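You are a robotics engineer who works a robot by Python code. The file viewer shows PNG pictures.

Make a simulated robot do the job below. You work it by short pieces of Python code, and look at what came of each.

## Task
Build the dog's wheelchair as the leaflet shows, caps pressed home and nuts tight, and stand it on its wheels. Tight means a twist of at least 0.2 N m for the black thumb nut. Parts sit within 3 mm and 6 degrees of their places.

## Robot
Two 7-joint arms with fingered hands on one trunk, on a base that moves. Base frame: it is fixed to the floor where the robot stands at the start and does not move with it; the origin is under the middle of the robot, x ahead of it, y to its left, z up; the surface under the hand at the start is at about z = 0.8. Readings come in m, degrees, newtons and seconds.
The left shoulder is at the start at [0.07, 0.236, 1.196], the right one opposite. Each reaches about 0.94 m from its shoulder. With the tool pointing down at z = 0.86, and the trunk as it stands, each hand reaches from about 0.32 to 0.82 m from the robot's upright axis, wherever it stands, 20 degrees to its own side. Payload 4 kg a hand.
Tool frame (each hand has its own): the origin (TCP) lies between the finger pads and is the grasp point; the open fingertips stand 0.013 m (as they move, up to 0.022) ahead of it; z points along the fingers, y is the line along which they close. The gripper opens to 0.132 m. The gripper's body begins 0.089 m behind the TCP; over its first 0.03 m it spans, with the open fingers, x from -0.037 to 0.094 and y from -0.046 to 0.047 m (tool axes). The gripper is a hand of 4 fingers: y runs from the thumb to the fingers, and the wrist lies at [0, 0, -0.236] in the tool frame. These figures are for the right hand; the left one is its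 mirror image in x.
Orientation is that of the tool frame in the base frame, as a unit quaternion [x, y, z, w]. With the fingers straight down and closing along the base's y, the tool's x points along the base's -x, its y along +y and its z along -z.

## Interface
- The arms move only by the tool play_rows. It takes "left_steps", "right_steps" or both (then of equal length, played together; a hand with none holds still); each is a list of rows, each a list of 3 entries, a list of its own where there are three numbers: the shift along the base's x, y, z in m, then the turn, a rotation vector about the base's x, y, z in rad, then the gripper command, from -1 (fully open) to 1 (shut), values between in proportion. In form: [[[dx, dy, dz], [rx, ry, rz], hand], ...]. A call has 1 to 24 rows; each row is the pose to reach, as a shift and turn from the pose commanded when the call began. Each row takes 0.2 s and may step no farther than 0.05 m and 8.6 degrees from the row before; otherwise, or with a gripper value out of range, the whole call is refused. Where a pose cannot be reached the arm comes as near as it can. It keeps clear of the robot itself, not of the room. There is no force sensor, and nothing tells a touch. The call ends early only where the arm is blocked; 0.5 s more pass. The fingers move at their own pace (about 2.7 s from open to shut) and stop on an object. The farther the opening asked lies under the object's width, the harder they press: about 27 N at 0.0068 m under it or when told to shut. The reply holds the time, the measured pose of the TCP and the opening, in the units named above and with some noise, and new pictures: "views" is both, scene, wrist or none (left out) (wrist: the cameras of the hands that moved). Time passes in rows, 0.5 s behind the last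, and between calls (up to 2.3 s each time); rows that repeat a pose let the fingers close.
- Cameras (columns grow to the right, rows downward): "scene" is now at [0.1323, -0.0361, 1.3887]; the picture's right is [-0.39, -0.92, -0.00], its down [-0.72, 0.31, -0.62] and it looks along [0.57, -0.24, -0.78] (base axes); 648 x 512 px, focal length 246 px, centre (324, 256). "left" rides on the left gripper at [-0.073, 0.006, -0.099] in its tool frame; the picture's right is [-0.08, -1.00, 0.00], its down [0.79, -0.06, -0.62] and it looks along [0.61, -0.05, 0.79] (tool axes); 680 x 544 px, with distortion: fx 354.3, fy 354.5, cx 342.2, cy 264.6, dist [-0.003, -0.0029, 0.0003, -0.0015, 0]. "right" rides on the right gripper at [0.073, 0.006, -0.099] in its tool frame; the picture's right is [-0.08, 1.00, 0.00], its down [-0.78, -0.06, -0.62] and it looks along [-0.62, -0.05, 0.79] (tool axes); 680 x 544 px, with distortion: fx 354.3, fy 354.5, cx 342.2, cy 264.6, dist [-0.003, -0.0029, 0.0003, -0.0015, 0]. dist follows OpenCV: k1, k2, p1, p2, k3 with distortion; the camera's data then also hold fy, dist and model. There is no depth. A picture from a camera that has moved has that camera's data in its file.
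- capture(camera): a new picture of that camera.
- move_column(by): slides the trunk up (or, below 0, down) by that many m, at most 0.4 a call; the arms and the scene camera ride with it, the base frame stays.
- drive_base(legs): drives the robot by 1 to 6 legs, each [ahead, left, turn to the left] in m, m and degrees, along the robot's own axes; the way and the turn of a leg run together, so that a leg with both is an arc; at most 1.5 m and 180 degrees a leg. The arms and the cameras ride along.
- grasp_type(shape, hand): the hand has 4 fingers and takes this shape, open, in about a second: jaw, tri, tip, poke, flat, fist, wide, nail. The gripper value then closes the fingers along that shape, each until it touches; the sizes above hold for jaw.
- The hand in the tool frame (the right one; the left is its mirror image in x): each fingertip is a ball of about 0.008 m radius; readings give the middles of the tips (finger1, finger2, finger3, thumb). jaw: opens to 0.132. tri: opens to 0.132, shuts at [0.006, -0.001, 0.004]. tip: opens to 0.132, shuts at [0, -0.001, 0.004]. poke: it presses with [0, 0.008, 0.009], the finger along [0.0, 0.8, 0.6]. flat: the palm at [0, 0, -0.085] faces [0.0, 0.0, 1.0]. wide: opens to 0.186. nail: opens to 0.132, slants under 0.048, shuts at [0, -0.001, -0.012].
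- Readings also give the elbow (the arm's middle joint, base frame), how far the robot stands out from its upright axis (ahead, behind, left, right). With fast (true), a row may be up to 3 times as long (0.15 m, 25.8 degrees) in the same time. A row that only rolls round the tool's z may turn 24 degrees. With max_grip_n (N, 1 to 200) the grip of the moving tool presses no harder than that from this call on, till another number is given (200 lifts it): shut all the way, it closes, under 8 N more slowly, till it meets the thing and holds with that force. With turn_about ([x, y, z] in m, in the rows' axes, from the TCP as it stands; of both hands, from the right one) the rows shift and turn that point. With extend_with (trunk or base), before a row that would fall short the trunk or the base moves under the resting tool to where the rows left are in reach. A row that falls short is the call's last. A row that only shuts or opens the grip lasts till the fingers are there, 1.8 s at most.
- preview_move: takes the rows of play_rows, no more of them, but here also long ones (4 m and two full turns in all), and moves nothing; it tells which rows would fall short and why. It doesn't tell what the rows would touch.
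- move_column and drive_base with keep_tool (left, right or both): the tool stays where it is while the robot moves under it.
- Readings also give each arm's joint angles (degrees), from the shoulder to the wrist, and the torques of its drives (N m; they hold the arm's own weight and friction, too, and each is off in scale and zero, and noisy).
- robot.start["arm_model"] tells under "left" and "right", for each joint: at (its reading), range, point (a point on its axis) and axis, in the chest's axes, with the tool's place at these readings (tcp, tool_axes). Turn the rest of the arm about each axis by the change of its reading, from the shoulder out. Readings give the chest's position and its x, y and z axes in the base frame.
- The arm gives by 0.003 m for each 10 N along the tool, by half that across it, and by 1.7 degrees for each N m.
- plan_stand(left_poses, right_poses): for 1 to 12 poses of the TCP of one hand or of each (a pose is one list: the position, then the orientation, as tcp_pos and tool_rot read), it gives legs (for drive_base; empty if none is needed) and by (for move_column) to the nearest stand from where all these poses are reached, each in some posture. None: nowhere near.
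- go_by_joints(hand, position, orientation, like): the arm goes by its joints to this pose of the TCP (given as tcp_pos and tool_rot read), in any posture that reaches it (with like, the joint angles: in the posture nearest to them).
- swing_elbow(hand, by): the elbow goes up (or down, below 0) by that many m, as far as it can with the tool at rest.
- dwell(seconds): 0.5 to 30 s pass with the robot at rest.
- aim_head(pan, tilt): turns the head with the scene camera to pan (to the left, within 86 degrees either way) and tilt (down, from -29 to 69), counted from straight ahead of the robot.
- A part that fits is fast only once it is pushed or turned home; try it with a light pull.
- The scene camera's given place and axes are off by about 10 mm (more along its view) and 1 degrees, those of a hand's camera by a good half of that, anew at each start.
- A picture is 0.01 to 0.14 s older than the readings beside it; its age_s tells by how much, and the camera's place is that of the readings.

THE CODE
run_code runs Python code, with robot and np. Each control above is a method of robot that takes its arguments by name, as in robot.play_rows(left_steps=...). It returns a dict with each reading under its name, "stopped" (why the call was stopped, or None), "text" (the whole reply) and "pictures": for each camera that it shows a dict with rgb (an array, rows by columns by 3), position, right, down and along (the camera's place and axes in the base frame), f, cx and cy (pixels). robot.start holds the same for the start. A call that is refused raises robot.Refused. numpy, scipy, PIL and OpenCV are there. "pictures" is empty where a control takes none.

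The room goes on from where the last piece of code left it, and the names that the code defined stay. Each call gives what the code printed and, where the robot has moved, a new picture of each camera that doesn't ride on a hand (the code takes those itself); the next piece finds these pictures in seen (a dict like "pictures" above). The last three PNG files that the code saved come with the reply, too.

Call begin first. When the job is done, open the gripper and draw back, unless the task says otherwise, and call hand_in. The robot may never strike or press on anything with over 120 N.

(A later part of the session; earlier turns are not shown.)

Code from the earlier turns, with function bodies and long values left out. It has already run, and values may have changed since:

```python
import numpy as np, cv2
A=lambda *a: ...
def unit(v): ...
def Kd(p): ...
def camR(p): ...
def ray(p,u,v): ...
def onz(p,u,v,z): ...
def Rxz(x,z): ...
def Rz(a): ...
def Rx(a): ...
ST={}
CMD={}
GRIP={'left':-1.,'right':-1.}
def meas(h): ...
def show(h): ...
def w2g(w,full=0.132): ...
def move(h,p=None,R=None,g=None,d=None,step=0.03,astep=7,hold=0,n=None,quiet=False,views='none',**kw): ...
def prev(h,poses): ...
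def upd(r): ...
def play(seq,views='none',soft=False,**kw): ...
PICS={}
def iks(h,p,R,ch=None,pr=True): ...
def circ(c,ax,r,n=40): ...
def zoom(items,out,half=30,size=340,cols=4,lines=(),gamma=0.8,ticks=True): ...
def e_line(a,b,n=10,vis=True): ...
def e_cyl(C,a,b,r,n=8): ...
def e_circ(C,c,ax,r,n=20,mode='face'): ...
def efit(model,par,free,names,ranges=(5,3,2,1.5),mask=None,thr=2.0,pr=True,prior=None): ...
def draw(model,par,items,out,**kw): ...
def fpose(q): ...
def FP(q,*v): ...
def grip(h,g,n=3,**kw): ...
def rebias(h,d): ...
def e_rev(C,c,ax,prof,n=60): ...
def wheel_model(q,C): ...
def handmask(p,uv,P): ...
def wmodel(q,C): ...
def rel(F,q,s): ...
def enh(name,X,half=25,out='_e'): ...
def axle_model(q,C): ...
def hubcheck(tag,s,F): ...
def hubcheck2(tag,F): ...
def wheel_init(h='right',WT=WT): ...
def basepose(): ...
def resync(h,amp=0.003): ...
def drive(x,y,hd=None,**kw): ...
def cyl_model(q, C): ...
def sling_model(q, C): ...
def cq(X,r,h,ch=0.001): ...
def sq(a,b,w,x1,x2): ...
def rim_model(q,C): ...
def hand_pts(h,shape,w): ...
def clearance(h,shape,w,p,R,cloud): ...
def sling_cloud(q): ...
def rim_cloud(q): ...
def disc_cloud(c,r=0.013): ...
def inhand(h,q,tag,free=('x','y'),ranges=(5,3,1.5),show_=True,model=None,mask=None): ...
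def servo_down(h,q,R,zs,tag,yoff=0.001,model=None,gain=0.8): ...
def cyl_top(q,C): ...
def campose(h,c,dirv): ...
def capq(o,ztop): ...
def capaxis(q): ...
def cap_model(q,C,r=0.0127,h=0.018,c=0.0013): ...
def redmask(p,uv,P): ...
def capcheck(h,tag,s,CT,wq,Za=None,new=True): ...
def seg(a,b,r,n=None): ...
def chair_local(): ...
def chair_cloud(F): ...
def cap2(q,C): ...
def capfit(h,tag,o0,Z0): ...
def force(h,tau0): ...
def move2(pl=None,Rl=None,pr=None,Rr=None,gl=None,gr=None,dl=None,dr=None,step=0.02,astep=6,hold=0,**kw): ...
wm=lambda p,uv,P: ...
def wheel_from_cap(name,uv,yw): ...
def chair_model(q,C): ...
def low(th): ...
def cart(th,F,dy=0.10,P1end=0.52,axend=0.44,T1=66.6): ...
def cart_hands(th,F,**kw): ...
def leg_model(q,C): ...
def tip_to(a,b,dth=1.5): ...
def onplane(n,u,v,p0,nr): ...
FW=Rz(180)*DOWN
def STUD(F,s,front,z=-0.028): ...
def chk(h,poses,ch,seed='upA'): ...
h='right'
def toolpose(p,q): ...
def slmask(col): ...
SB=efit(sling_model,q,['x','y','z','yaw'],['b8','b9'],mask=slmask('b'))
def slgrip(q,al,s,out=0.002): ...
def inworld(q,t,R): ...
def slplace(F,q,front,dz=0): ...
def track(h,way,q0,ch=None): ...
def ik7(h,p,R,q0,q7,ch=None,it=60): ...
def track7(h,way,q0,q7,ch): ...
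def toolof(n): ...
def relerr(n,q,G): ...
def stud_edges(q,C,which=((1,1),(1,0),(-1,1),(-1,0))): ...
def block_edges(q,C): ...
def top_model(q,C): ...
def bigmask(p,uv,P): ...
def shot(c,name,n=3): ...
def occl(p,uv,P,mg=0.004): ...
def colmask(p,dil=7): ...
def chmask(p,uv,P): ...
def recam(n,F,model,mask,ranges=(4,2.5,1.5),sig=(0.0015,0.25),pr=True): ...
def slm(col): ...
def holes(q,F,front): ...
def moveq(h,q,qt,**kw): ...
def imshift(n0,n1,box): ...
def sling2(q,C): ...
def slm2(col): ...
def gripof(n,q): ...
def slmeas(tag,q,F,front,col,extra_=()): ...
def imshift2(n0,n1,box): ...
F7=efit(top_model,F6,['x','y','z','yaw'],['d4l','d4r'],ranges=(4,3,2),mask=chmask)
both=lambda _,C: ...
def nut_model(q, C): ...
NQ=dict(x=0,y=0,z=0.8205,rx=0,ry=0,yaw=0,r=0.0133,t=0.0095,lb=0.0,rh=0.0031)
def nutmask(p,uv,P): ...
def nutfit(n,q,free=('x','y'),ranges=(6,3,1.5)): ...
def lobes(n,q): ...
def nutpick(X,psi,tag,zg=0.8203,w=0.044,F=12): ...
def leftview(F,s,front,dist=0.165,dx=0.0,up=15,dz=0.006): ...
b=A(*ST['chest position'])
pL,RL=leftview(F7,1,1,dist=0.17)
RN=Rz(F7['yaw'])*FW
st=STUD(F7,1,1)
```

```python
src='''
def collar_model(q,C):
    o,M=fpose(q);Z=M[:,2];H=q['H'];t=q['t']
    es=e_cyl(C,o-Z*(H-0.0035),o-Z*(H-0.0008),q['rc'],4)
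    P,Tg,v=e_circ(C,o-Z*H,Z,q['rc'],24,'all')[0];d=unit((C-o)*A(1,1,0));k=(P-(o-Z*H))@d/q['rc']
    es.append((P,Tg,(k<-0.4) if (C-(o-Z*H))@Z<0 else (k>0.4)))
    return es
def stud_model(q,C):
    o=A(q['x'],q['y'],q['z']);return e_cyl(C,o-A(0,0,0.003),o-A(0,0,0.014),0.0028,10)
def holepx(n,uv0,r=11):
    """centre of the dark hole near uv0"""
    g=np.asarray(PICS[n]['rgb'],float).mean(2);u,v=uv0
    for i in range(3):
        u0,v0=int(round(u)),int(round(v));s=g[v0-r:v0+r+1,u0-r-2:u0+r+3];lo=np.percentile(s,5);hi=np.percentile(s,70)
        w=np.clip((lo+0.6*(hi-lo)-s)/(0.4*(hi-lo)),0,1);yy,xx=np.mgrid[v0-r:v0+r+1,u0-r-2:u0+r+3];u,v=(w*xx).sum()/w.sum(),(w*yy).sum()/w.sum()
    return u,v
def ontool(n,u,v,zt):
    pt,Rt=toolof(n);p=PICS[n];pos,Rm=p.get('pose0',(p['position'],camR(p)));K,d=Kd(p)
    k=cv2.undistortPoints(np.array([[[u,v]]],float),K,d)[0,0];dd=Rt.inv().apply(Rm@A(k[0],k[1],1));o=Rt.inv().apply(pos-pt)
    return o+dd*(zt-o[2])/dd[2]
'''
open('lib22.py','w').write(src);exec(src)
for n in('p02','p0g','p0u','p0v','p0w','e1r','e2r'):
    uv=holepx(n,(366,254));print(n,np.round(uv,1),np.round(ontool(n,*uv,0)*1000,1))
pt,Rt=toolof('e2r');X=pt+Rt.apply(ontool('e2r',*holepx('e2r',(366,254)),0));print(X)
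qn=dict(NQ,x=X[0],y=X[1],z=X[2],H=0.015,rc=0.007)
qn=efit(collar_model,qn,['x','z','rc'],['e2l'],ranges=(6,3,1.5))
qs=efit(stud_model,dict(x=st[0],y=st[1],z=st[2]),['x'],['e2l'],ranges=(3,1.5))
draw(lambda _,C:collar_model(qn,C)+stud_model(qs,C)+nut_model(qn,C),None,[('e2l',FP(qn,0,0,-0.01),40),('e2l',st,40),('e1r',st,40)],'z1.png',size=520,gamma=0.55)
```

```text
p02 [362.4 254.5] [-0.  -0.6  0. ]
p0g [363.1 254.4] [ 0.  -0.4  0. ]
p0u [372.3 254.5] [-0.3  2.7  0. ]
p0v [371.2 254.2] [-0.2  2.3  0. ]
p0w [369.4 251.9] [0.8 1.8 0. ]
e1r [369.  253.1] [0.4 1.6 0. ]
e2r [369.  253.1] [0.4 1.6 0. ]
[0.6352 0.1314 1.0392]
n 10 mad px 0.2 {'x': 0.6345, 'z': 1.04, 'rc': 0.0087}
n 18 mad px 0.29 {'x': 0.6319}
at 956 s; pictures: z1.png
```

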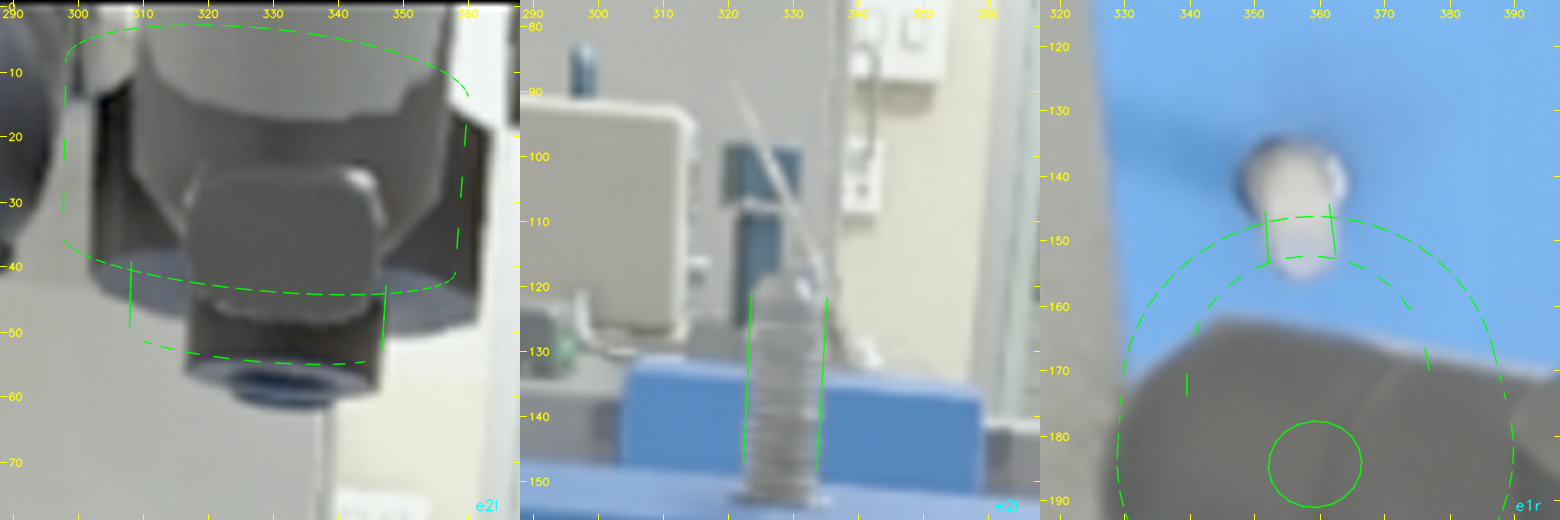

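```python
def onplane(n,u,v,p0,nr):
    c,d=ray(PICS[n],u,v);return c+d*((p0-c)@nr)/(d@nr)
NQ.update(H=0.0155,rc=0.0066)
Xc=onplane('e2l',331.5,58,X,A(0,1,0));print(Xc)
qn=dict(NQ,x=Xc[0],y=Xc[1],z=Xc[2]+0.0155)
qn=efit(collar_model,qn,['x','z'],['e2l'],ranges=(3,1.5))
print('x off mm',(qn['x']-qs['x'])*1000,'stud top',onplane('e2l',329.5,117.5,st,A(0,1,0)),'gap',qn['z']-0.0155-onplane('e2l',329.5,117.5,st,A(0,1,0))[2])
# own camera: sling as the reference
def endflat(q,C,s=1):
    o,M=fpose(q);P=lambda *v:o+M@A(*v);w=q['w'];D=q['D'];cl=M.T@(C-o);es=[]
    es.append(e_line(P(s*0.1,-w*.9,D-(0.004 if s*cl[0]>0.1 else 0)),P(s*0.1,w*.9,D-(0.004 if s*cl[0]>0.1 else 0)),24))
    for k in(1,-1):
        dz=-0.004 if k*cl[1]>w else 0
        es.append(e_line(P(s*0.07,k*w,D+dz),P(s*0.098,k*w,D+dz),10))
        es.append(e_line(P(s*(q['x1']+0.003),k*w,0.004+dz),P(s*(q['x2']-0.003),k*w,D-0.004+dz),10))
    return es
qb=slplace(F7,SB,1)
for n in('e1r','e2r'):
    q=efit(endflat,qb,['x','y'],[n],ranges=(6,3,1.5),mask=slm2('b'));hc=FP(q,0.085,0,q['D'])
    pt,Rt=toolof(n);Xn=pt+Rt.apply(ontool(n,*holepx(n,(366,254)),0))
    print(n,'sling hole',hc,'nut',Xn,'nut-hole',np.round((Xn-hc)*1000,1))
    if n=='e1r':
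        s_=onz(PICS[n],357.4,151.5,hc[2]+0.016);print('   stud-hole',np.round((s_-hc)*1000,1))
draw(lambda _,C:endflat(q,C),None,[('e2r',(355,210),130)],'z1.png',size=600)
```

```text
[0.6325 0.1314 1.0227]
n 16 mad px 0.32 {'x': 0.6325, 'z': 1.0377}
x off mm 0.6169407375803404 stud top [0.6319 0.131  0.9979] gap 0.024357393867122434
n 38 mad px 0.31 {'x': 0.6274, 'y': 0.0472}
e1r sling hole [0.6327 0.1321 0.9826] nut [0.6323 0.1303 1.088 ] nut-hole [ -0.3  -1.8 105.5]
   stud-hole [ 1.  -1.2 16. ]
n 28 mad px 0.31 {'x': 0.6279, 'y': 0.0468}
e2r sling hole [0.6332 0.1316 0.9826] nut [0.6352 0.1314 1.0392] nut-hole [ 2.  -0.2 56.6]
at 956 s; pictures: z1.png
```

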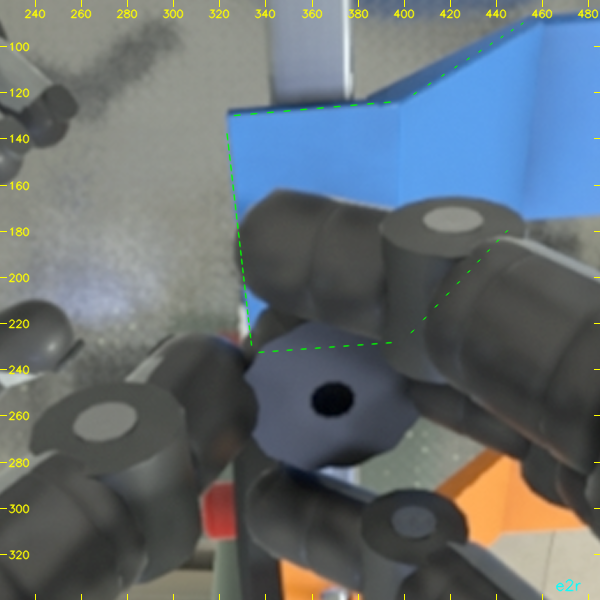

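```python
SH={(1,1):A(0.0010,-0.0012,0)}
def sidemeas(n,st,Xn,show_=True):
    """nut against stud in one side picture: offset across the view and gap"""
    p=PICS[n];d=unit((st-p['position'])*A(1,1,0));lat=np.cross(A(0,0,1),d)
    def sm(q,C): X=st+lat*q['a'];return stud_model(dict(x=X[0],y=X[1],z=X[2]),C)
    def cm(q,C): X=Xn+lat*q['a'];return collar_model(dict(NQ,x=X[0],y=X[1],z=X[2]+q['z']),C)
    a=efit(sm,dict(a=0.),['a'],[n],ranges=(4,2.5,1.5),pr=False);b=efit(cm,dict(a=0.,z=0.),['a','z'],[n],ranges=(6,3,1.5),pr=False)
    off=(Xn-st)@lat+b['a']-a['a'];gap=Xn[2]+b['z']-NQ['H']-st[2]
    print(n,'dir',np.round(lat,2),'off mm %.2f gap %.1f  (stud %.1f nut %.1f %.1f)'%(off*1000,gap*1000,a['a']*1000,b['a']*1000,b['z']*1000))
    return off,lat,gap,(lambda _,C:sm(a,C)+cm(b,C))
def ownmeas(n,key,qsl,col,uv0=(366,254)):
    s=key[0];m=lambda q,C:endflat(q,C,s)
    q=efit(m,qsl,['x','y'],[n],ranges=(6,3,1.5),mask=slm2(col),pr=False);hc=FP(q,s*0.085,0,q['D'])
    uv=holepx(n,uv0);pt,Rt=toolof(n);t=ontool(n,*uv,0);Xn=pt+Rt.apply(t)
    print(n,'hole px',np.round(uv,1),'in tool',np.round(t*1000,1),'nut-stud',np.round((Xn-hc-SH.get(key,0))[:2]*1000,1));return Xn,Xn-hc-SH.get(key,0),(lambda _,C:m(q,C))
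st=A(0.6319,0.1310,0.9979)
move(h,d=A(-0.0007,-0.001,-0.020),step=0.006,hold=2);shot(h,'e3r');shot('left','e3l')
Xn,e,m1=ownmeas('e3r',(1,1),qb,'b')
off,lat,gap,m2=sidemeas('e3l',st,A(st[0],st[1],Xn[2]-0.0015))
draw(m1,None,[('e3r',(355,210),130)],'z1.png',size=500);draw(m2,None,[('e3l',st+A(0,0,0.004),50)],'z2.png',size=600,gamma=0.6)
```

```text
right p [0.6321 0.1307 1.0183] err mm [ 0.1 -0.3 -0.3] rot err [-0.3 -0.3 -0. ] w 0.0065 q [126.3, 4.4, -125.0, 91.1, -57.4, 35.2, -94.0] stop None
e3r hole px [369.  253.1] in tool [0.4 1.6 0. ] nut-stud [-1.9 -0.1]
e3l dir [ 1.   -0.06  0.  ] off mm -1.00 gap 4.2  (stud 0.0 nut -1.0 -0.1)
at 958 s; pictures: scene, z1.png, z2.png
```

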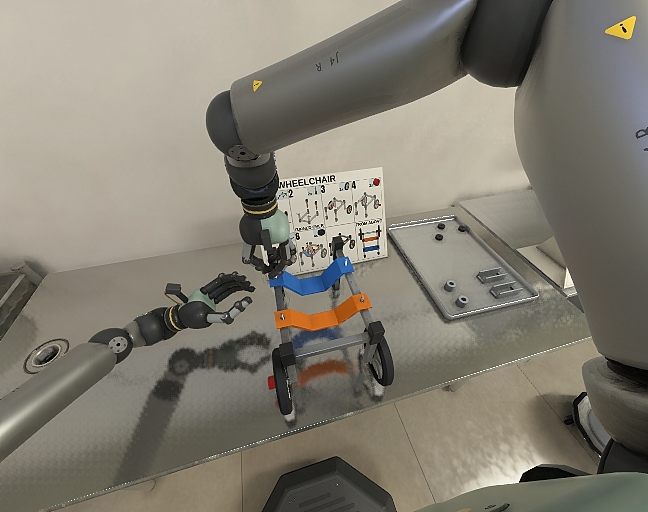

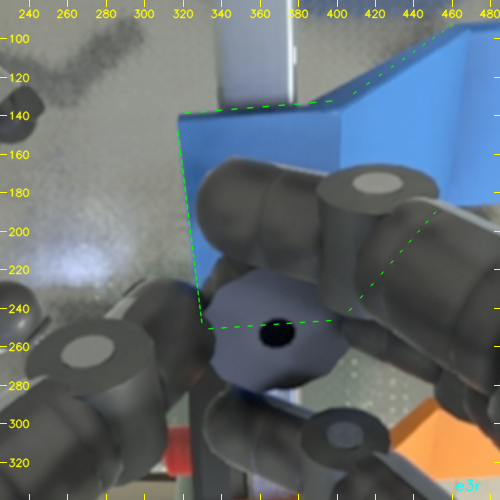

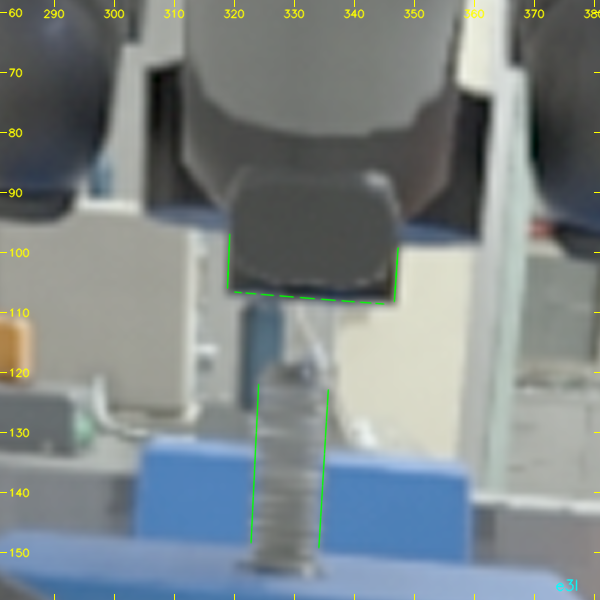

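```python
move(h,d=A(0.0009,0,-0.002),step=0.002,hold=2);shot(h,'e4r');shot('left','e4l')
Xn,e,m1=ownmeas('e4r',(1,1),qb,'b');off,lat,gap,m2=sidemeas('e4l',st,A(st[0],st[1],Xn[2]-0.0015))
tau=np.array(ST[h+'_joint torques']);its=[('e4l',st,50)]
if abs(off)<0.0007 and abs(e[1])<0.0008:
    for i in range(4):
        move(h,d=A(0,0,-0.002),step=0.001,hold=1,quiet=True);n='e5l%d'%i;shot('left',n,2);shot(h,'e5r',2);f=force(h,tau)
        print(i,meas(h)[0],np.round(f,1),np.round(holepx('e5r',(368,254)),1),ST[h+'_fingertips'][1::2]);its.append((n,st,50))
        if f[2]<-3.5: break
zoom(its,'z1.png',size=400,gamma=0.6,cols=3)
```

```text
right p [0.6345 0.1314 1.0167] err mm [1.6 0.4 0.1] rot err [-0.3 -0.3 -0.1] w 0.0065 q [126.1, 4.3, -125.1, 90.8, -57.4, 35.2, -94.1] stop None
e4r hole px [369.  253.1] in tool [0.4 1.6 0. ] nut-stud [-0.5 -0.3]
e4l dir [ 1.   -0.06  0.  ] off mm 0.59 gap 2.9  (stud 0.1 nut 0.7 -0.6)
0 [0.6345 0.1296 1.0152] [-0.1  0.3  0.3] [369.  253.1] [[0.0001, 0.0196, 0.0055], [0.0005, -0.0184, 0.0031]]
1 [0.6347 0.1311 1.0132] [ 0.4  0.1 -0.7] [369.  253.1] [[0.0001, 0.0196, 0.0055], [0.0005, -0.0184, 0.0031]]
2 [0.6353 0.131  1.0119] [ 0.4  0.4 -0.9] [369.2 252.9] [[0.0001, 0.0196, 0.0055], [0.0005, -0.0184, 0.0031]]
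3 [0.6345 0.1315 1.0095] [ 0.3 -0.3  0.3] [369.2 253. ] [[0.0001, 0.0196, 0.0055], [0.0005, -0.0184, 0.0031]]
at 962 s; pictures: scene, z1.png
```

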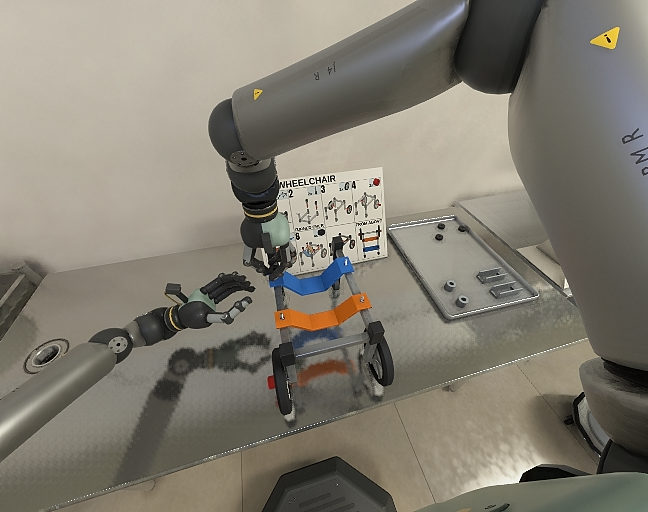

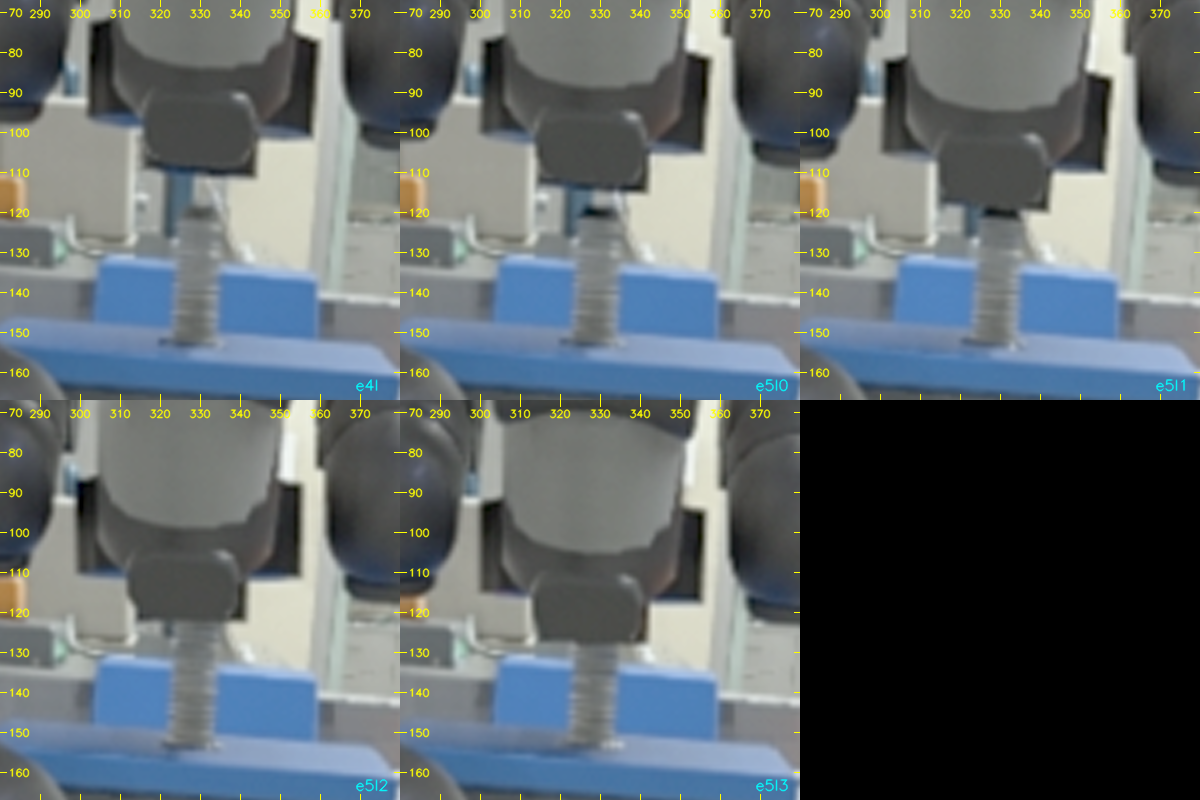

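```python
its=[]
for i in range(7):
    move(h,d=A(0,0,-0.0015),step=0.001,hold=1,quiet=True);n='e6l%d'%i;shot('left',n,2);shot(h,'e6r',2);f=force(h,tau)
    print(i,CMD[h][0][2],meas(h)[0],np.round(f,1),np.round(holepx('e6r',(368,254)),1),ST[h+'_fingertips'][1::2]);its.append((n,st,50))
    if f[2]<-3: break
zoom(its[-3:]+[('e6r',(365,250),70)],'z1.png',size=400,gamma=0.6,cols=4)
```

```text
0 1.0070703076400722 [0.6354 0.1306 1.0084] [ 0.4  0.1 -0.1] [369.3 253.2] [[0.0001, 0.0196, 0.0055], [0.0005, -0.0184, 0.0031]]
1 1.0055703076400722 [0.6353 0.1305 1.0084] [0.2 0.1 0.3] [369.3 253.1] [[0.0001, 0.0196, 0.0055], [0.0005, -0.0184, 0.0031]]
2 1.004070307640072 [0.6341 0.132  1.0059] [ 0.9  1.2 -1.4] [370.2 253. ] [[0.0004, 0.02, 0.0065], [0.0005, -0.0184, 0.0031]]
3 1.002570307640072 [0.6343 0.1309 1.005 ] [ 0.4 -0.  -0.1] [370. 253.] [[0.0001, 0.0191, 0.0063], [0.0005, -0.0184, 0.0031]]
4 1.001070307640072 [0.6341 0.1322 1.001 ] [ 0.1 -0.1 -0.5] [370.7 254.7] [[0.0001, 0.0191, 0.0063], [0.0005, -0.0184, 0.0031]]
5 0.999570307640072 [0.6343 0.1306 1.0019] [ 0.5 -0.4  0. ] [371.6 255.6] [[0.0001, 0.0191, 0.0063], [0.0005, -0.0184, 0.0031]]
6 0.9980703076400721 [0.6349 0.132  1.    ] [0.4 0.3 0.8] [371.4 257.2] [[0.0001, 0.0191, 0.0063], [0.0005, -0.0184, 0.0031]]
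at 967 s; pictures: scene, z1.png
```

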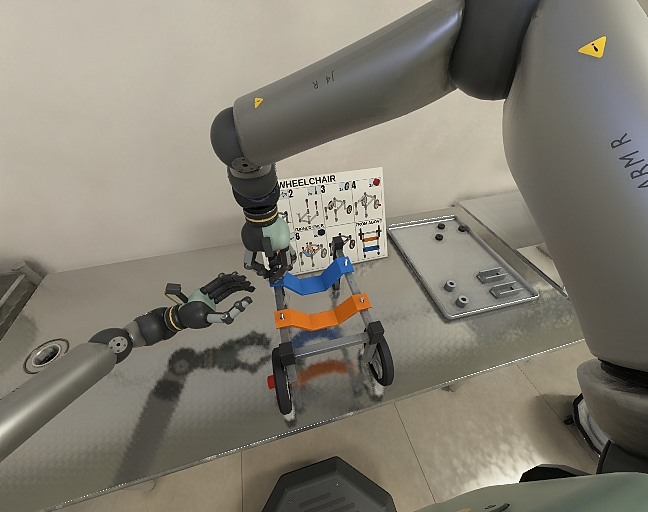

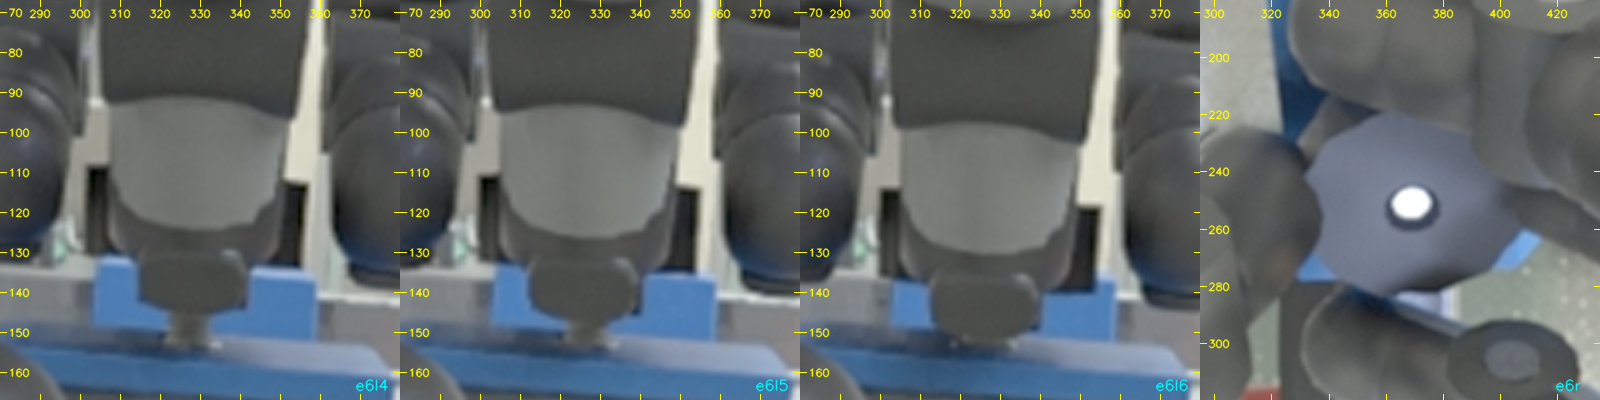

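```python
its=[]
for i in range(4):
    move(h,d=A(0,0,-0.0008),step=0.001,hold=1,quiet=True);n='e7l%d'%i;shot('left',n,2);shot(h,'e7r%d'%i,2);f=force(h,tau)
    print(i,CMD[h][0][2],meas(h)[0],np.round(f,1),ST[h+'_fingertips'][1::2]);its.append((n,(328,140),36))
    if f[2]<-2.5: break
zoom(its+[('e7r%d'%k,(365,250),50) for k in range(len(its))],'z1.png',size=380,gamma=0.6,cols=len(its))
```

```text
0 0.9972703076400721 [0.6346 0.1319 0.9997] [-0.4 -0.8 -0.7] [[0.0001, 0.0191, 0.0063], [0.0005, -0.0184, 0.0031]]
1 0.996470307640072 [0.6345 0.1317 0.9995] [-0.8 -1.3 -1.8] [[0.0001, 0.0191, 0.0063], [0.0005, -0.0184, 0.0031]]
2 0.995670307640072 [0.6339 0.1309 0.9998] [-0.5 -1.2 -4.6] [[0.0001, 0.0191, 0.0063], [0.0005, -0.0184, 0.0031]]
at 968 s; pictures: scene, z1.png
```

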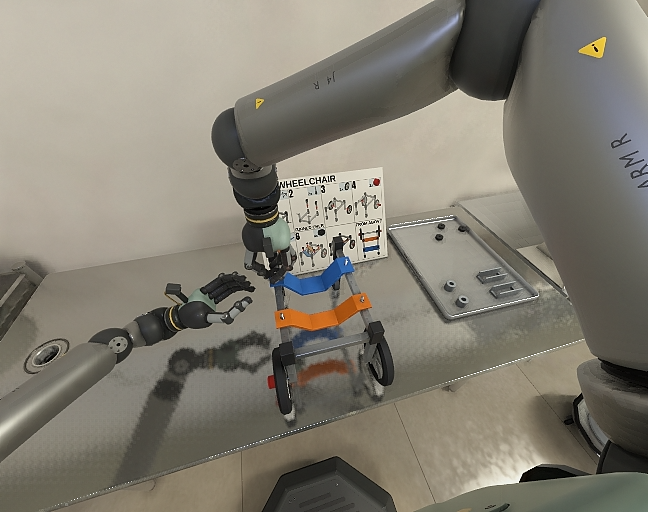

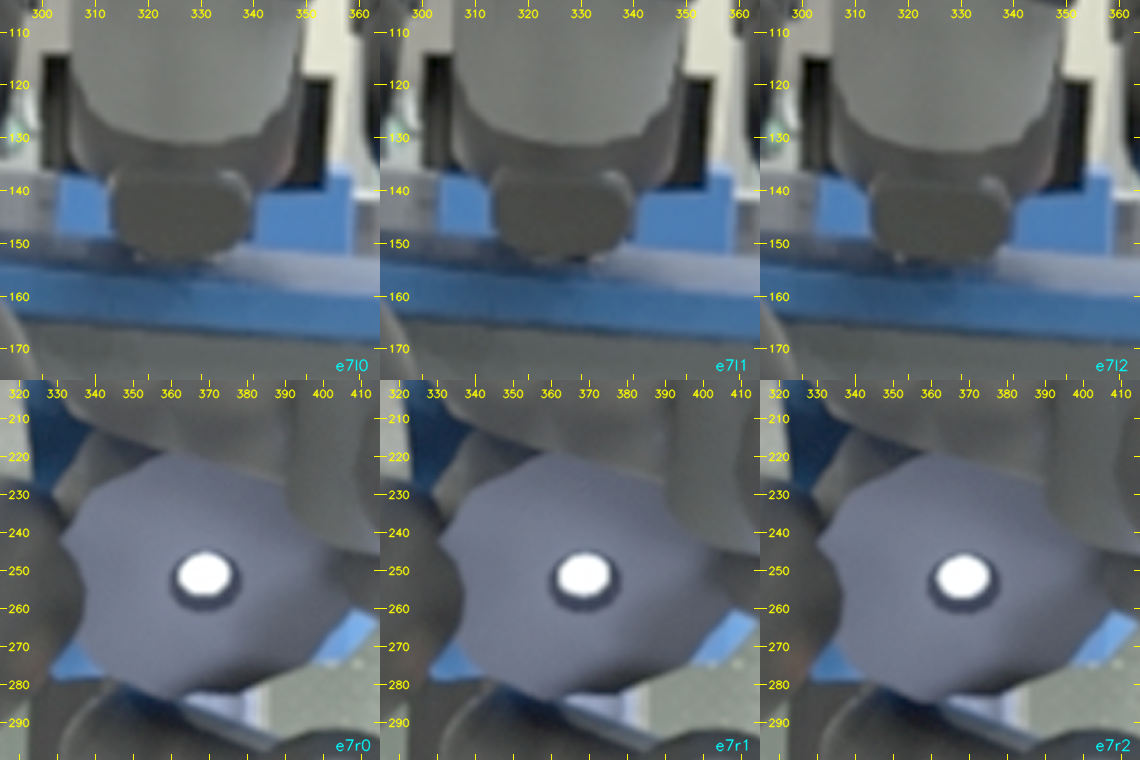

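```python
def turn(deg,t=A(0,0,0),dz=0.0,astep=7.5,hold=1,**kw):
    """clockwise from above, about the vertical through tool point t"""
    p0,R0=CMD['right'];c=p0+R0.apply(t);n=max(1,int(np.ceil(abs(deg)/astep)));s=[]
    for i in range(1,n+1):
        R=Rz(-deg*i/n)*R0;s.append((c-R.apply(t)+A(0,0,dz*i/n),R,GRIP['right']))
    return play({'right':s+[s[-1]]*hold},**kw)
def tstat(tag=''):
    p,R=meas('right');e=(R*CMD['right'][1].inv()).as_rotvec(degrees=True)
    print(tag,'p',p,'j7 %.1f'%ST['right_joint angles'][6],'tq',ST['right_joint torques'][6],'lag %.1f'%e[2],'F',np.round(force('right',tau),1),'tips',np.round(np.array(ST['right_fingertips'])[[1,3]]*1000,1).tolist())
tn=A(0.0004,0.0016,0);tstat('start');its=[];its2=[]
move(h,d=A(0,0,0.0003),quiet=True)
for i in range(4):
    turn(45,tn,-0.0002);tstat(i);shot('left','e8l%d'%i,2);shot(h,'e8r%d'%i,2);its.append(('e8l%d'%i,(328,135),50));its2.append(('e8r%d'%i,(365,250),60))
    if abs(ST['right_joint torques'][6])>0.25: break
zoom(its+its2,'z1.png',size=380,gamma=0.6,cols=len(its))
```

```text
start p [0.6339 0.1309 0.9998] j7 -93.7 tq 0.07 lag -0.0 F [-0.5 -1.2 -4.6] tips [[0.1, 19.1, 6.3], [0.5, -18.4, 3.1]]
0 p [0.6369 0.1294 0.9992] j7 -53.4 tq 0.14 lag -0.1 F [ 0.8  0.1 -3.3] tips [[0.1, 19.1, 6.3], [0.5, -18.4, 3.1]]
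1 p [0.6361 0.1298 0.9988] j7 -10.9 tq 0.1 lag -0.0 F [-2.3  0.1 -2.6] tips [[0.1, 19.1, 6.3], [0.5, -18.4, 3.1]]
2 p [0.6359 0.129  0.9986] j7 34.2 tq 0.08 lag -0.1 F [-1.1  1.6 -2.7] tips [[0.1, 19.1, 6.3], [0.5, -18.4, 3.1]]
3 p [0.634  0.1284 0.9996] j7 78.8 tq 0.13 lag 0.1 F [-2.1 -0.1 -2.5] tips [[0.1, 19.1, 6.3], [0.5, -18.4, 3.1]]
at 975 s; pictures: scene, z1.png
```

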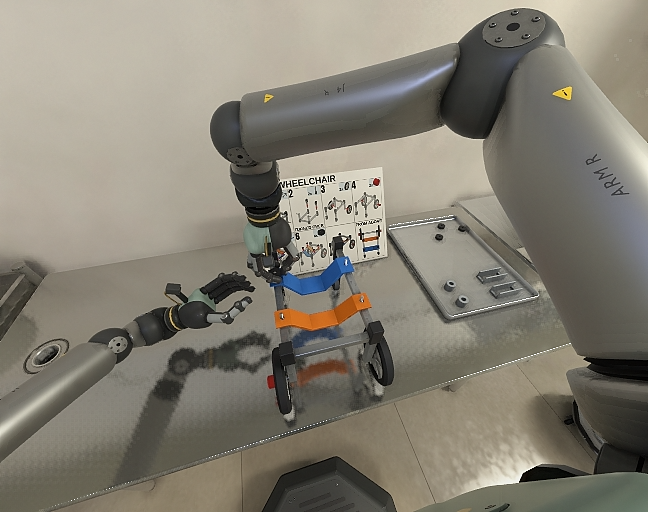

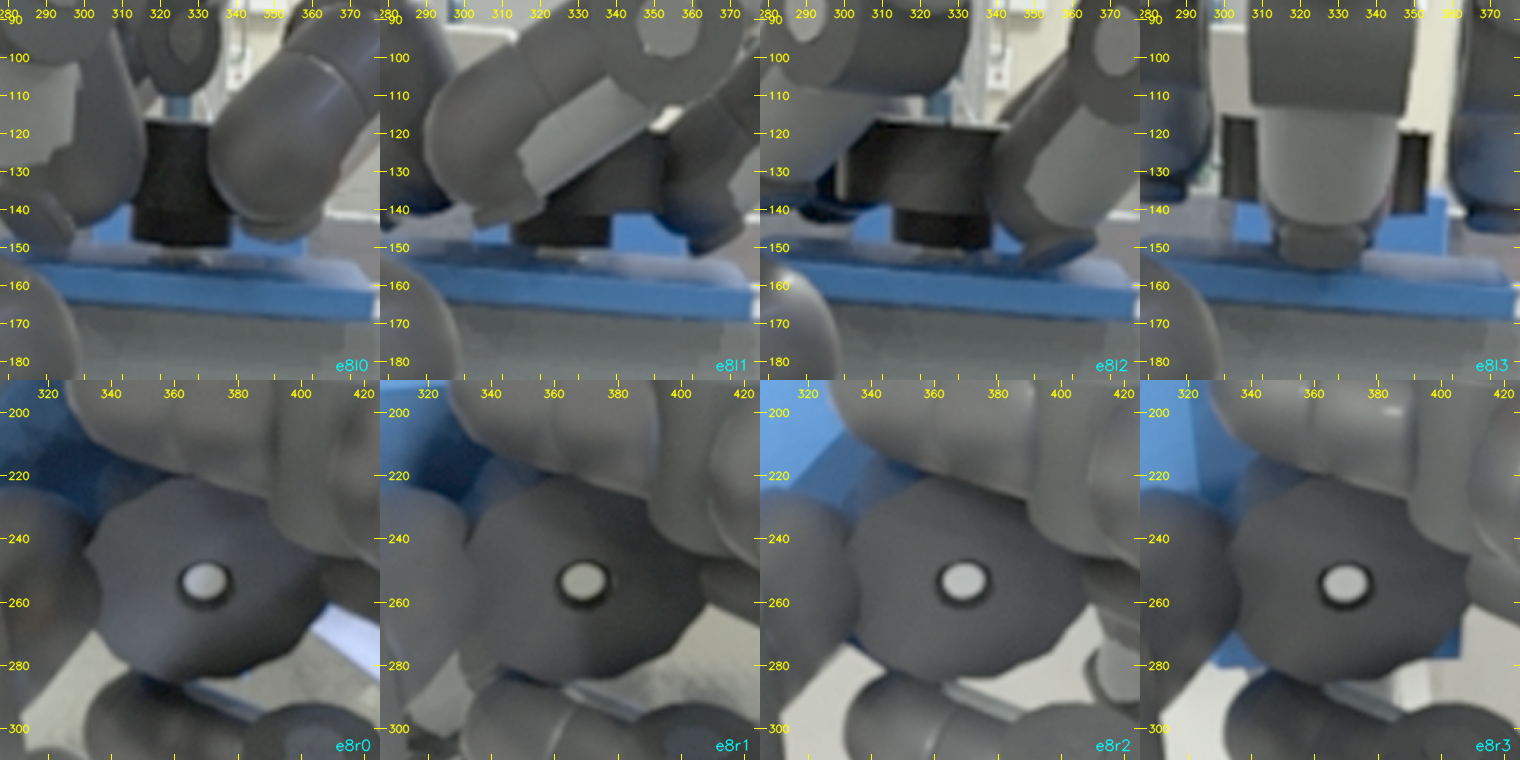

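```python
turn(78,tn,-0.0001);tstat('end')
grip(h,w2g(0.038),n=6)
move(h,d=A(0,0,0.004),hold=1,quiet=True);shot(h,'e9r',2);shot('left','e9l',2)
print(ST["right joints allow a turn about the tool's z of"])
zoom([('e9l',(328,135),60),('e9r',(365,250),110)],'z1.png',size=600,gamma=0.6)
```

```text
end p [0.6342 0.1275 0.998 ] j7 156.5 tq 0.11 lag -0.0 F [-2.1  0.7 -1.1] tips [[0.3, 20.4, 6.1], [0.5, -18.4, 3.1]]
grip right 0.0377 [[0.0234, 0.027, 0.0045], [0.0002, 0.0262, 0.0054], [-0.0226, 0.0276, 0.0051], [-0.0002, -0.0287, 0.0044]] [0.6338, 0.1288, 0.9977]
[20.0, -350.0]
at 981 s; pictures: scene, z1.png
```

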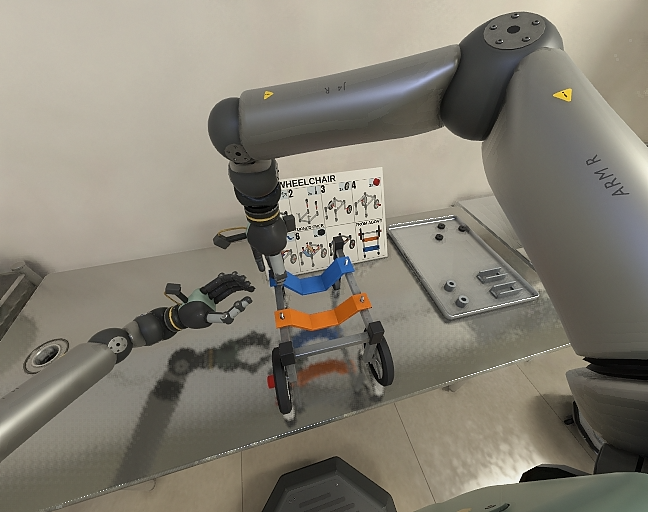

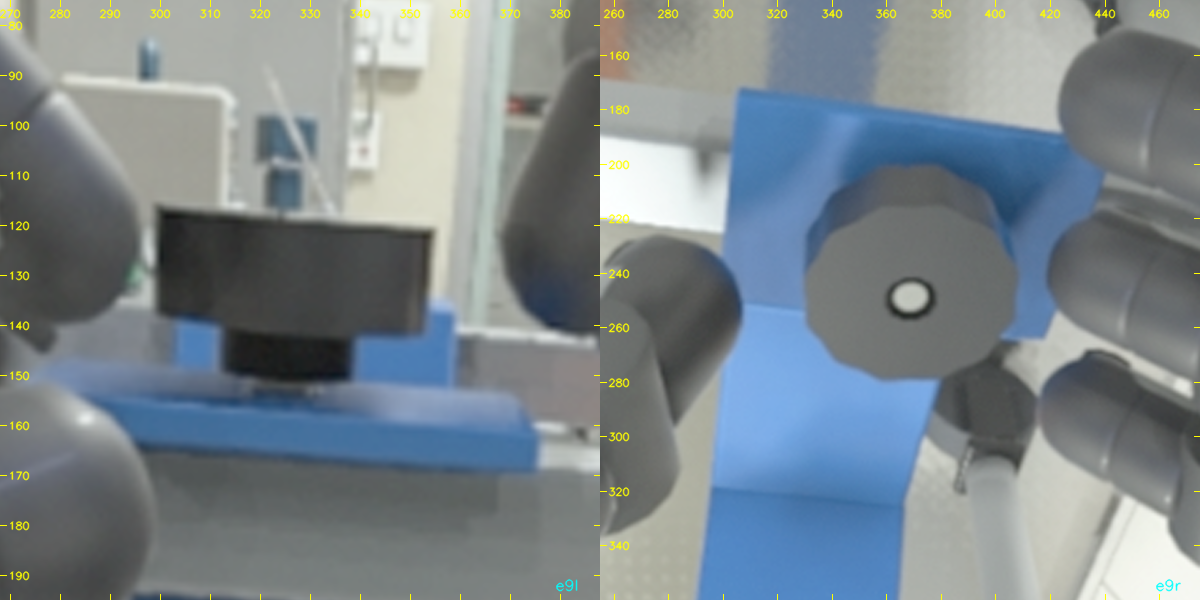

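```python
move(h,d=A(0,0,0.03),step=0.01,quiet=True)
def roll(deg,hold=1,**kw):
    p0,R0=CMD['right'];n=max(1,int(np.ceil(abs(deg)/22)));s=[(p0,Rz(-deg*i/n)*R0,GRIP['right']) for i in range(1,n+1)]
    return play({'right':s+[s[-1]]*hold},**kw)
roll(-300);show('right')
def holdpose(F,zl=0.024):
    o,M=fpose(F);R=Rxz(A(0,0,-1),-M[:,1]);return FP(F,-0.2555,0.085,zl)-R.apply(A(0,-0.001,0.001)),R
pH,RH=holdpose(F7);print(pH);iks('left',pH,RH)
move('left',p=pH-RH.apply(A(0,0,0.085)),R=RH,g=w2g(0.052),step=0.015,astep=4,hold=1)
move('left',p=pH-RH.apply(A(0,0,0.045)),step=0.015,hold=2);shot('left','f0l')
F8=efit(top_model,F7,['x','y','z','yaw'],['f0l'],ranges=(5,3,2),mask=chmask,prior=dict(y=0.001,yaw=0.2,z=0.001))
draw(top_model,F8,[('f0l',(380,240),260)],'z1.png',size=800)
```

```text
right p [0.6337 0.1287 1.0316] err mm [ 2.  -0.   2.5] rot err [ 0.2 -0.1  0.3] w 0.0377 q [130.8, 2.7, -130.1, 91.8, -50.7, 39.6, -133.5] stop None
[0.7042 0.1275 0.9466]
   cur [ 55.  32. -72.  68. -26.  53. 134.] margin 55 elbow [0.45 0.55 1.07]
   upA [ 51.  29. -58.  64. -46.  49. 119.] margin 38 elbow [0.44 0.54 1.05]
left p [0.7109 0.2125 0.9484] err mm [1.4 0.1 1.8] rot err [-0.6 -0.2 -0.1] w 0.0514 q [57.0, 40.4, -75.0, 66.9, -24.9, 62.8, 134.0] stop None
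left p [0.7092 0.1715 0.9485] err mm [ 2.2 -0.9  1.9] rot err [-0.6 -0.2 -0.2] w 0.0514 q [56.1, 37.2, -73.5, 68.1, -24.9, 58.3, 134.3] stop None
n 112 mad px 0.56 {'x': 0.4415, 'y': 0.0561, 'z': 0.9703, 'yaw': -4.196}
at 989 s; pictures: scene, z1.png
```

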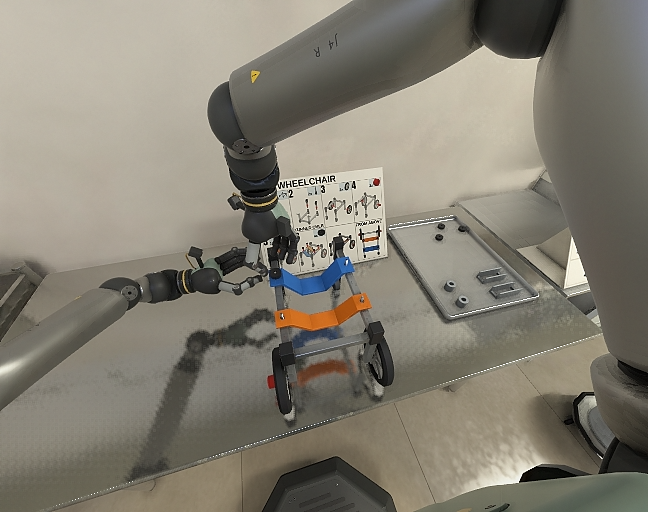

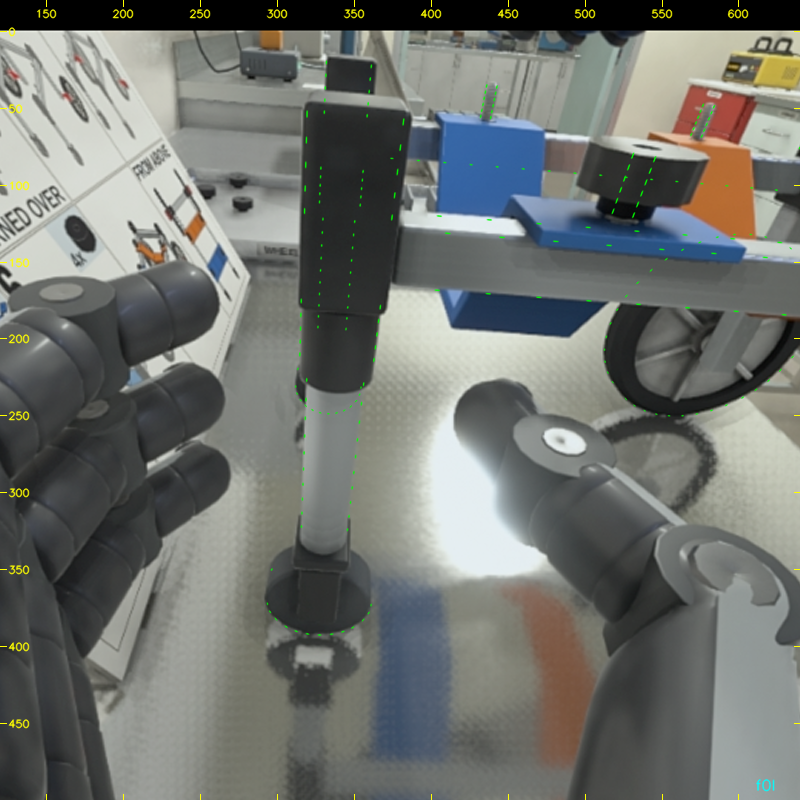

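```python
def holderr(n,F):
    pt,Rt=toolof(n);p,R=holdpose(F);return p-pt
e=holderr('f0l',F8);print(e)
tl=np.array(ST['left_joint torques'])
move('left',d=e-RH.apply(A(0,0,0.012)),step=0.01,hold=1,quiet=True);shot('left','f1l')
F8=efit(top_model,F8,['x','y','z','yaw'],['f1l'],ranges=(5,3,2),mask=chmask,prior=dict(y=0.001,yaw=0.2,z=0.001));e=holderr('f1l',F8);print(e)
move('left',d=e,step=0.006,hold=2,quiet=True);shot('left','f2l')
F8=efit(top_model,F8,['x','y','z','yaw'],['f2l'],ranges=(5,3,2),mask=chmask,prior=dict(y=0.001,yaw=0.2,z=0.001));e=holderr('f2l',F8);print(e,np.round(force('left',tl),1))
if np.linalg.norm(e)<0.002:
    grip('left',1,n=4,max_grip_n=20);shot('left','f3l');print(np.round(force('left',tl),1))
    zoom([('f2l',(420,220),260),('f3l',(420,220),260)],'z1.png',size=700)
```

```text
[-0.0026 -0.0476 -0.0023]
n 95 mad px 0.5 {'x': 0.4416, 'y': 0.0564, 'z': 0.9697, 'yaw': -4.1583}
[-0.0005 -0.0121 -0.0003]
n 103 mad px 0.63 {'x': 0.4432, 'y': 0.057, 'z': 0.9704, 'yaw': -4.2074}
[0.0004 0.0003 0.0012] [ 0.4 -1.4  0. ]
grip left 0.0175 [[-0.0233, 0.0181, 0.0048], [-0.0004, 0.017, 0.0047], [0.0233, 0.013, 0.0044], [0.0001, -0.0172, 0.0035]] [0.7049, 0.1255, 0.9444]
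[ 0.6 -2.4  0.1]
at 994 s; pictures: scene, z1.png
```

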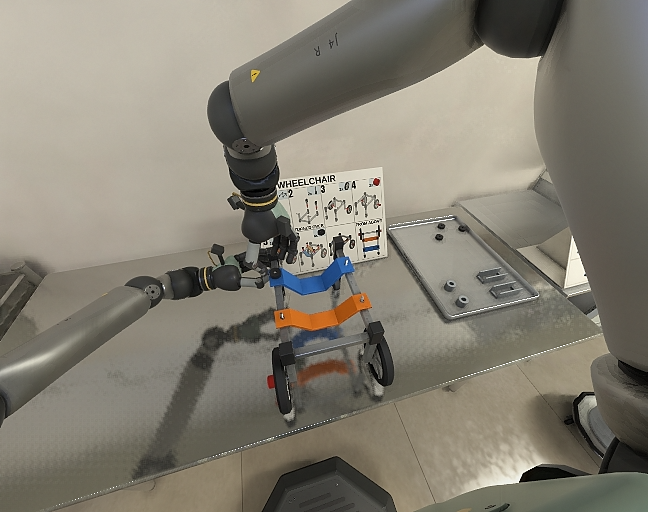

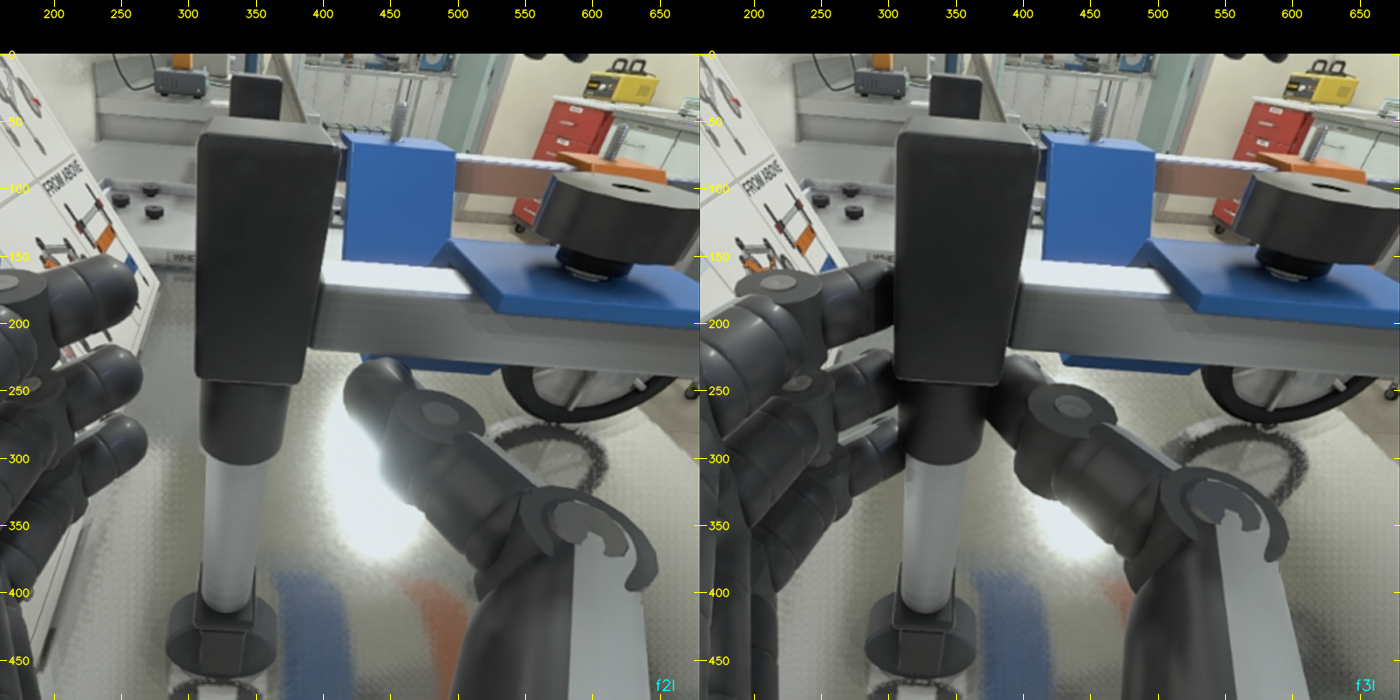

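```python
def nutgrab(X,tag,F=30,ty=0.0015,tz=0.0012,align=True,w=0.040):
    """X: middle of the nut's top face"""
    global tau
    h='right';q=dict(NQ,x=X[0],y=X[1],z=X[2]);R=CMD[h][1];want=A(0,ty,0)
    move(h,p=A(X[0],X[1],X[2]+0.020)-R.apply(want),g=w2g(w),step=0.01,hold=2,quiet=True);shot(h,tag+'0',2);q,t,_=nutfit(tag+'0',q)
    if align:
        lb=lobes(tag+'0',q)[0];yd=CMD[h][1].apply(A(0,1,0));a=(np.degrees(np.arctan2(yd[1],yd[0]))-lb-15)%30
        if a>15: a-=30
        if ST['right_joint angles'][6]+a<-165: a+=30
        print('lobes',round(lb,1),'turn',round(a,1));R0=R;R=Rz(-a)*R
        c=CMD[h][0]+R0.apply(A(t[0],t[1],0));move(h,p=c-R.apply(want),R=R,hold=1,quiet=True);shot(h,tag+'0',2);q,t,_=nutfit(tag+'0',q)
    tau=np.array(ST[h+'_joint torques'])
    for i,zt in enumerate((0.007,tz,tz,tz)):
        e=t-A(0,ty,zt);print(i,'nut in tool',np.round(t*1000,1),np.round(force(h,tau),1))
        if i>=2 and np.hypot(*e[:2])<0.0008 and abs(e[2])<0.001: break
        move(h,d=R.apply(e*A(0.85,0.85,1)),step=0.005,hold=2,quiet=True);shot(h,tag+'1',2);q,t,_=nutfit(tag+'1',q)
    tau=np.array(ST[h+'_joint torques'])
    grip(h,1,n=4,max_grip_n=F);shot(h,tag+'g',2);tstat('grip');return q,t
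Xn=STUD(F8,1,1);Xn[2]=0.9976
q,t=nutgrab(Xn,'g0')
shot('left','g0l',2)
zoom([('g01',(365,250),110),('g0g',(365,250),110),('g0l',(590,140),90)],'z1.png',size=500,gamma=0.6)
```

```text
lobes -8.8 turn 2.2
0 nut in tool [-0.2  1.5 21.2] [0. 0. 0.]
1 nut in tool [-1.4  1.6 10.5] [-0.6 -0.   1.4]
2 nut in tool [ 1.4  0.7 -1. ] [-0.9 -0.2  1.8]
3 nut in tool [-0.5  1.6  1.8] [-0.5  0.4  0.3]
grip right 0.0118 [[0.0227, -0.0054, -0.0001], [-0.0004, 0.0228, 0.0067], [-0.0228, -0.0025, 0.0003], [-0.0002, -0.0147, 0.0021]] [0.6317, 0.1315, 0.9976]
grip p [0.6317 0.1315 0.9976] j7 -130.1 tq 0.04 lag 0.1 F [ 4.3 -3.5  1.8] tips [[-0.4, 22.8, 6.7], [-0.2, -14.7, 2.1]]
at 1000 s; pictures: scene, z1.png
```

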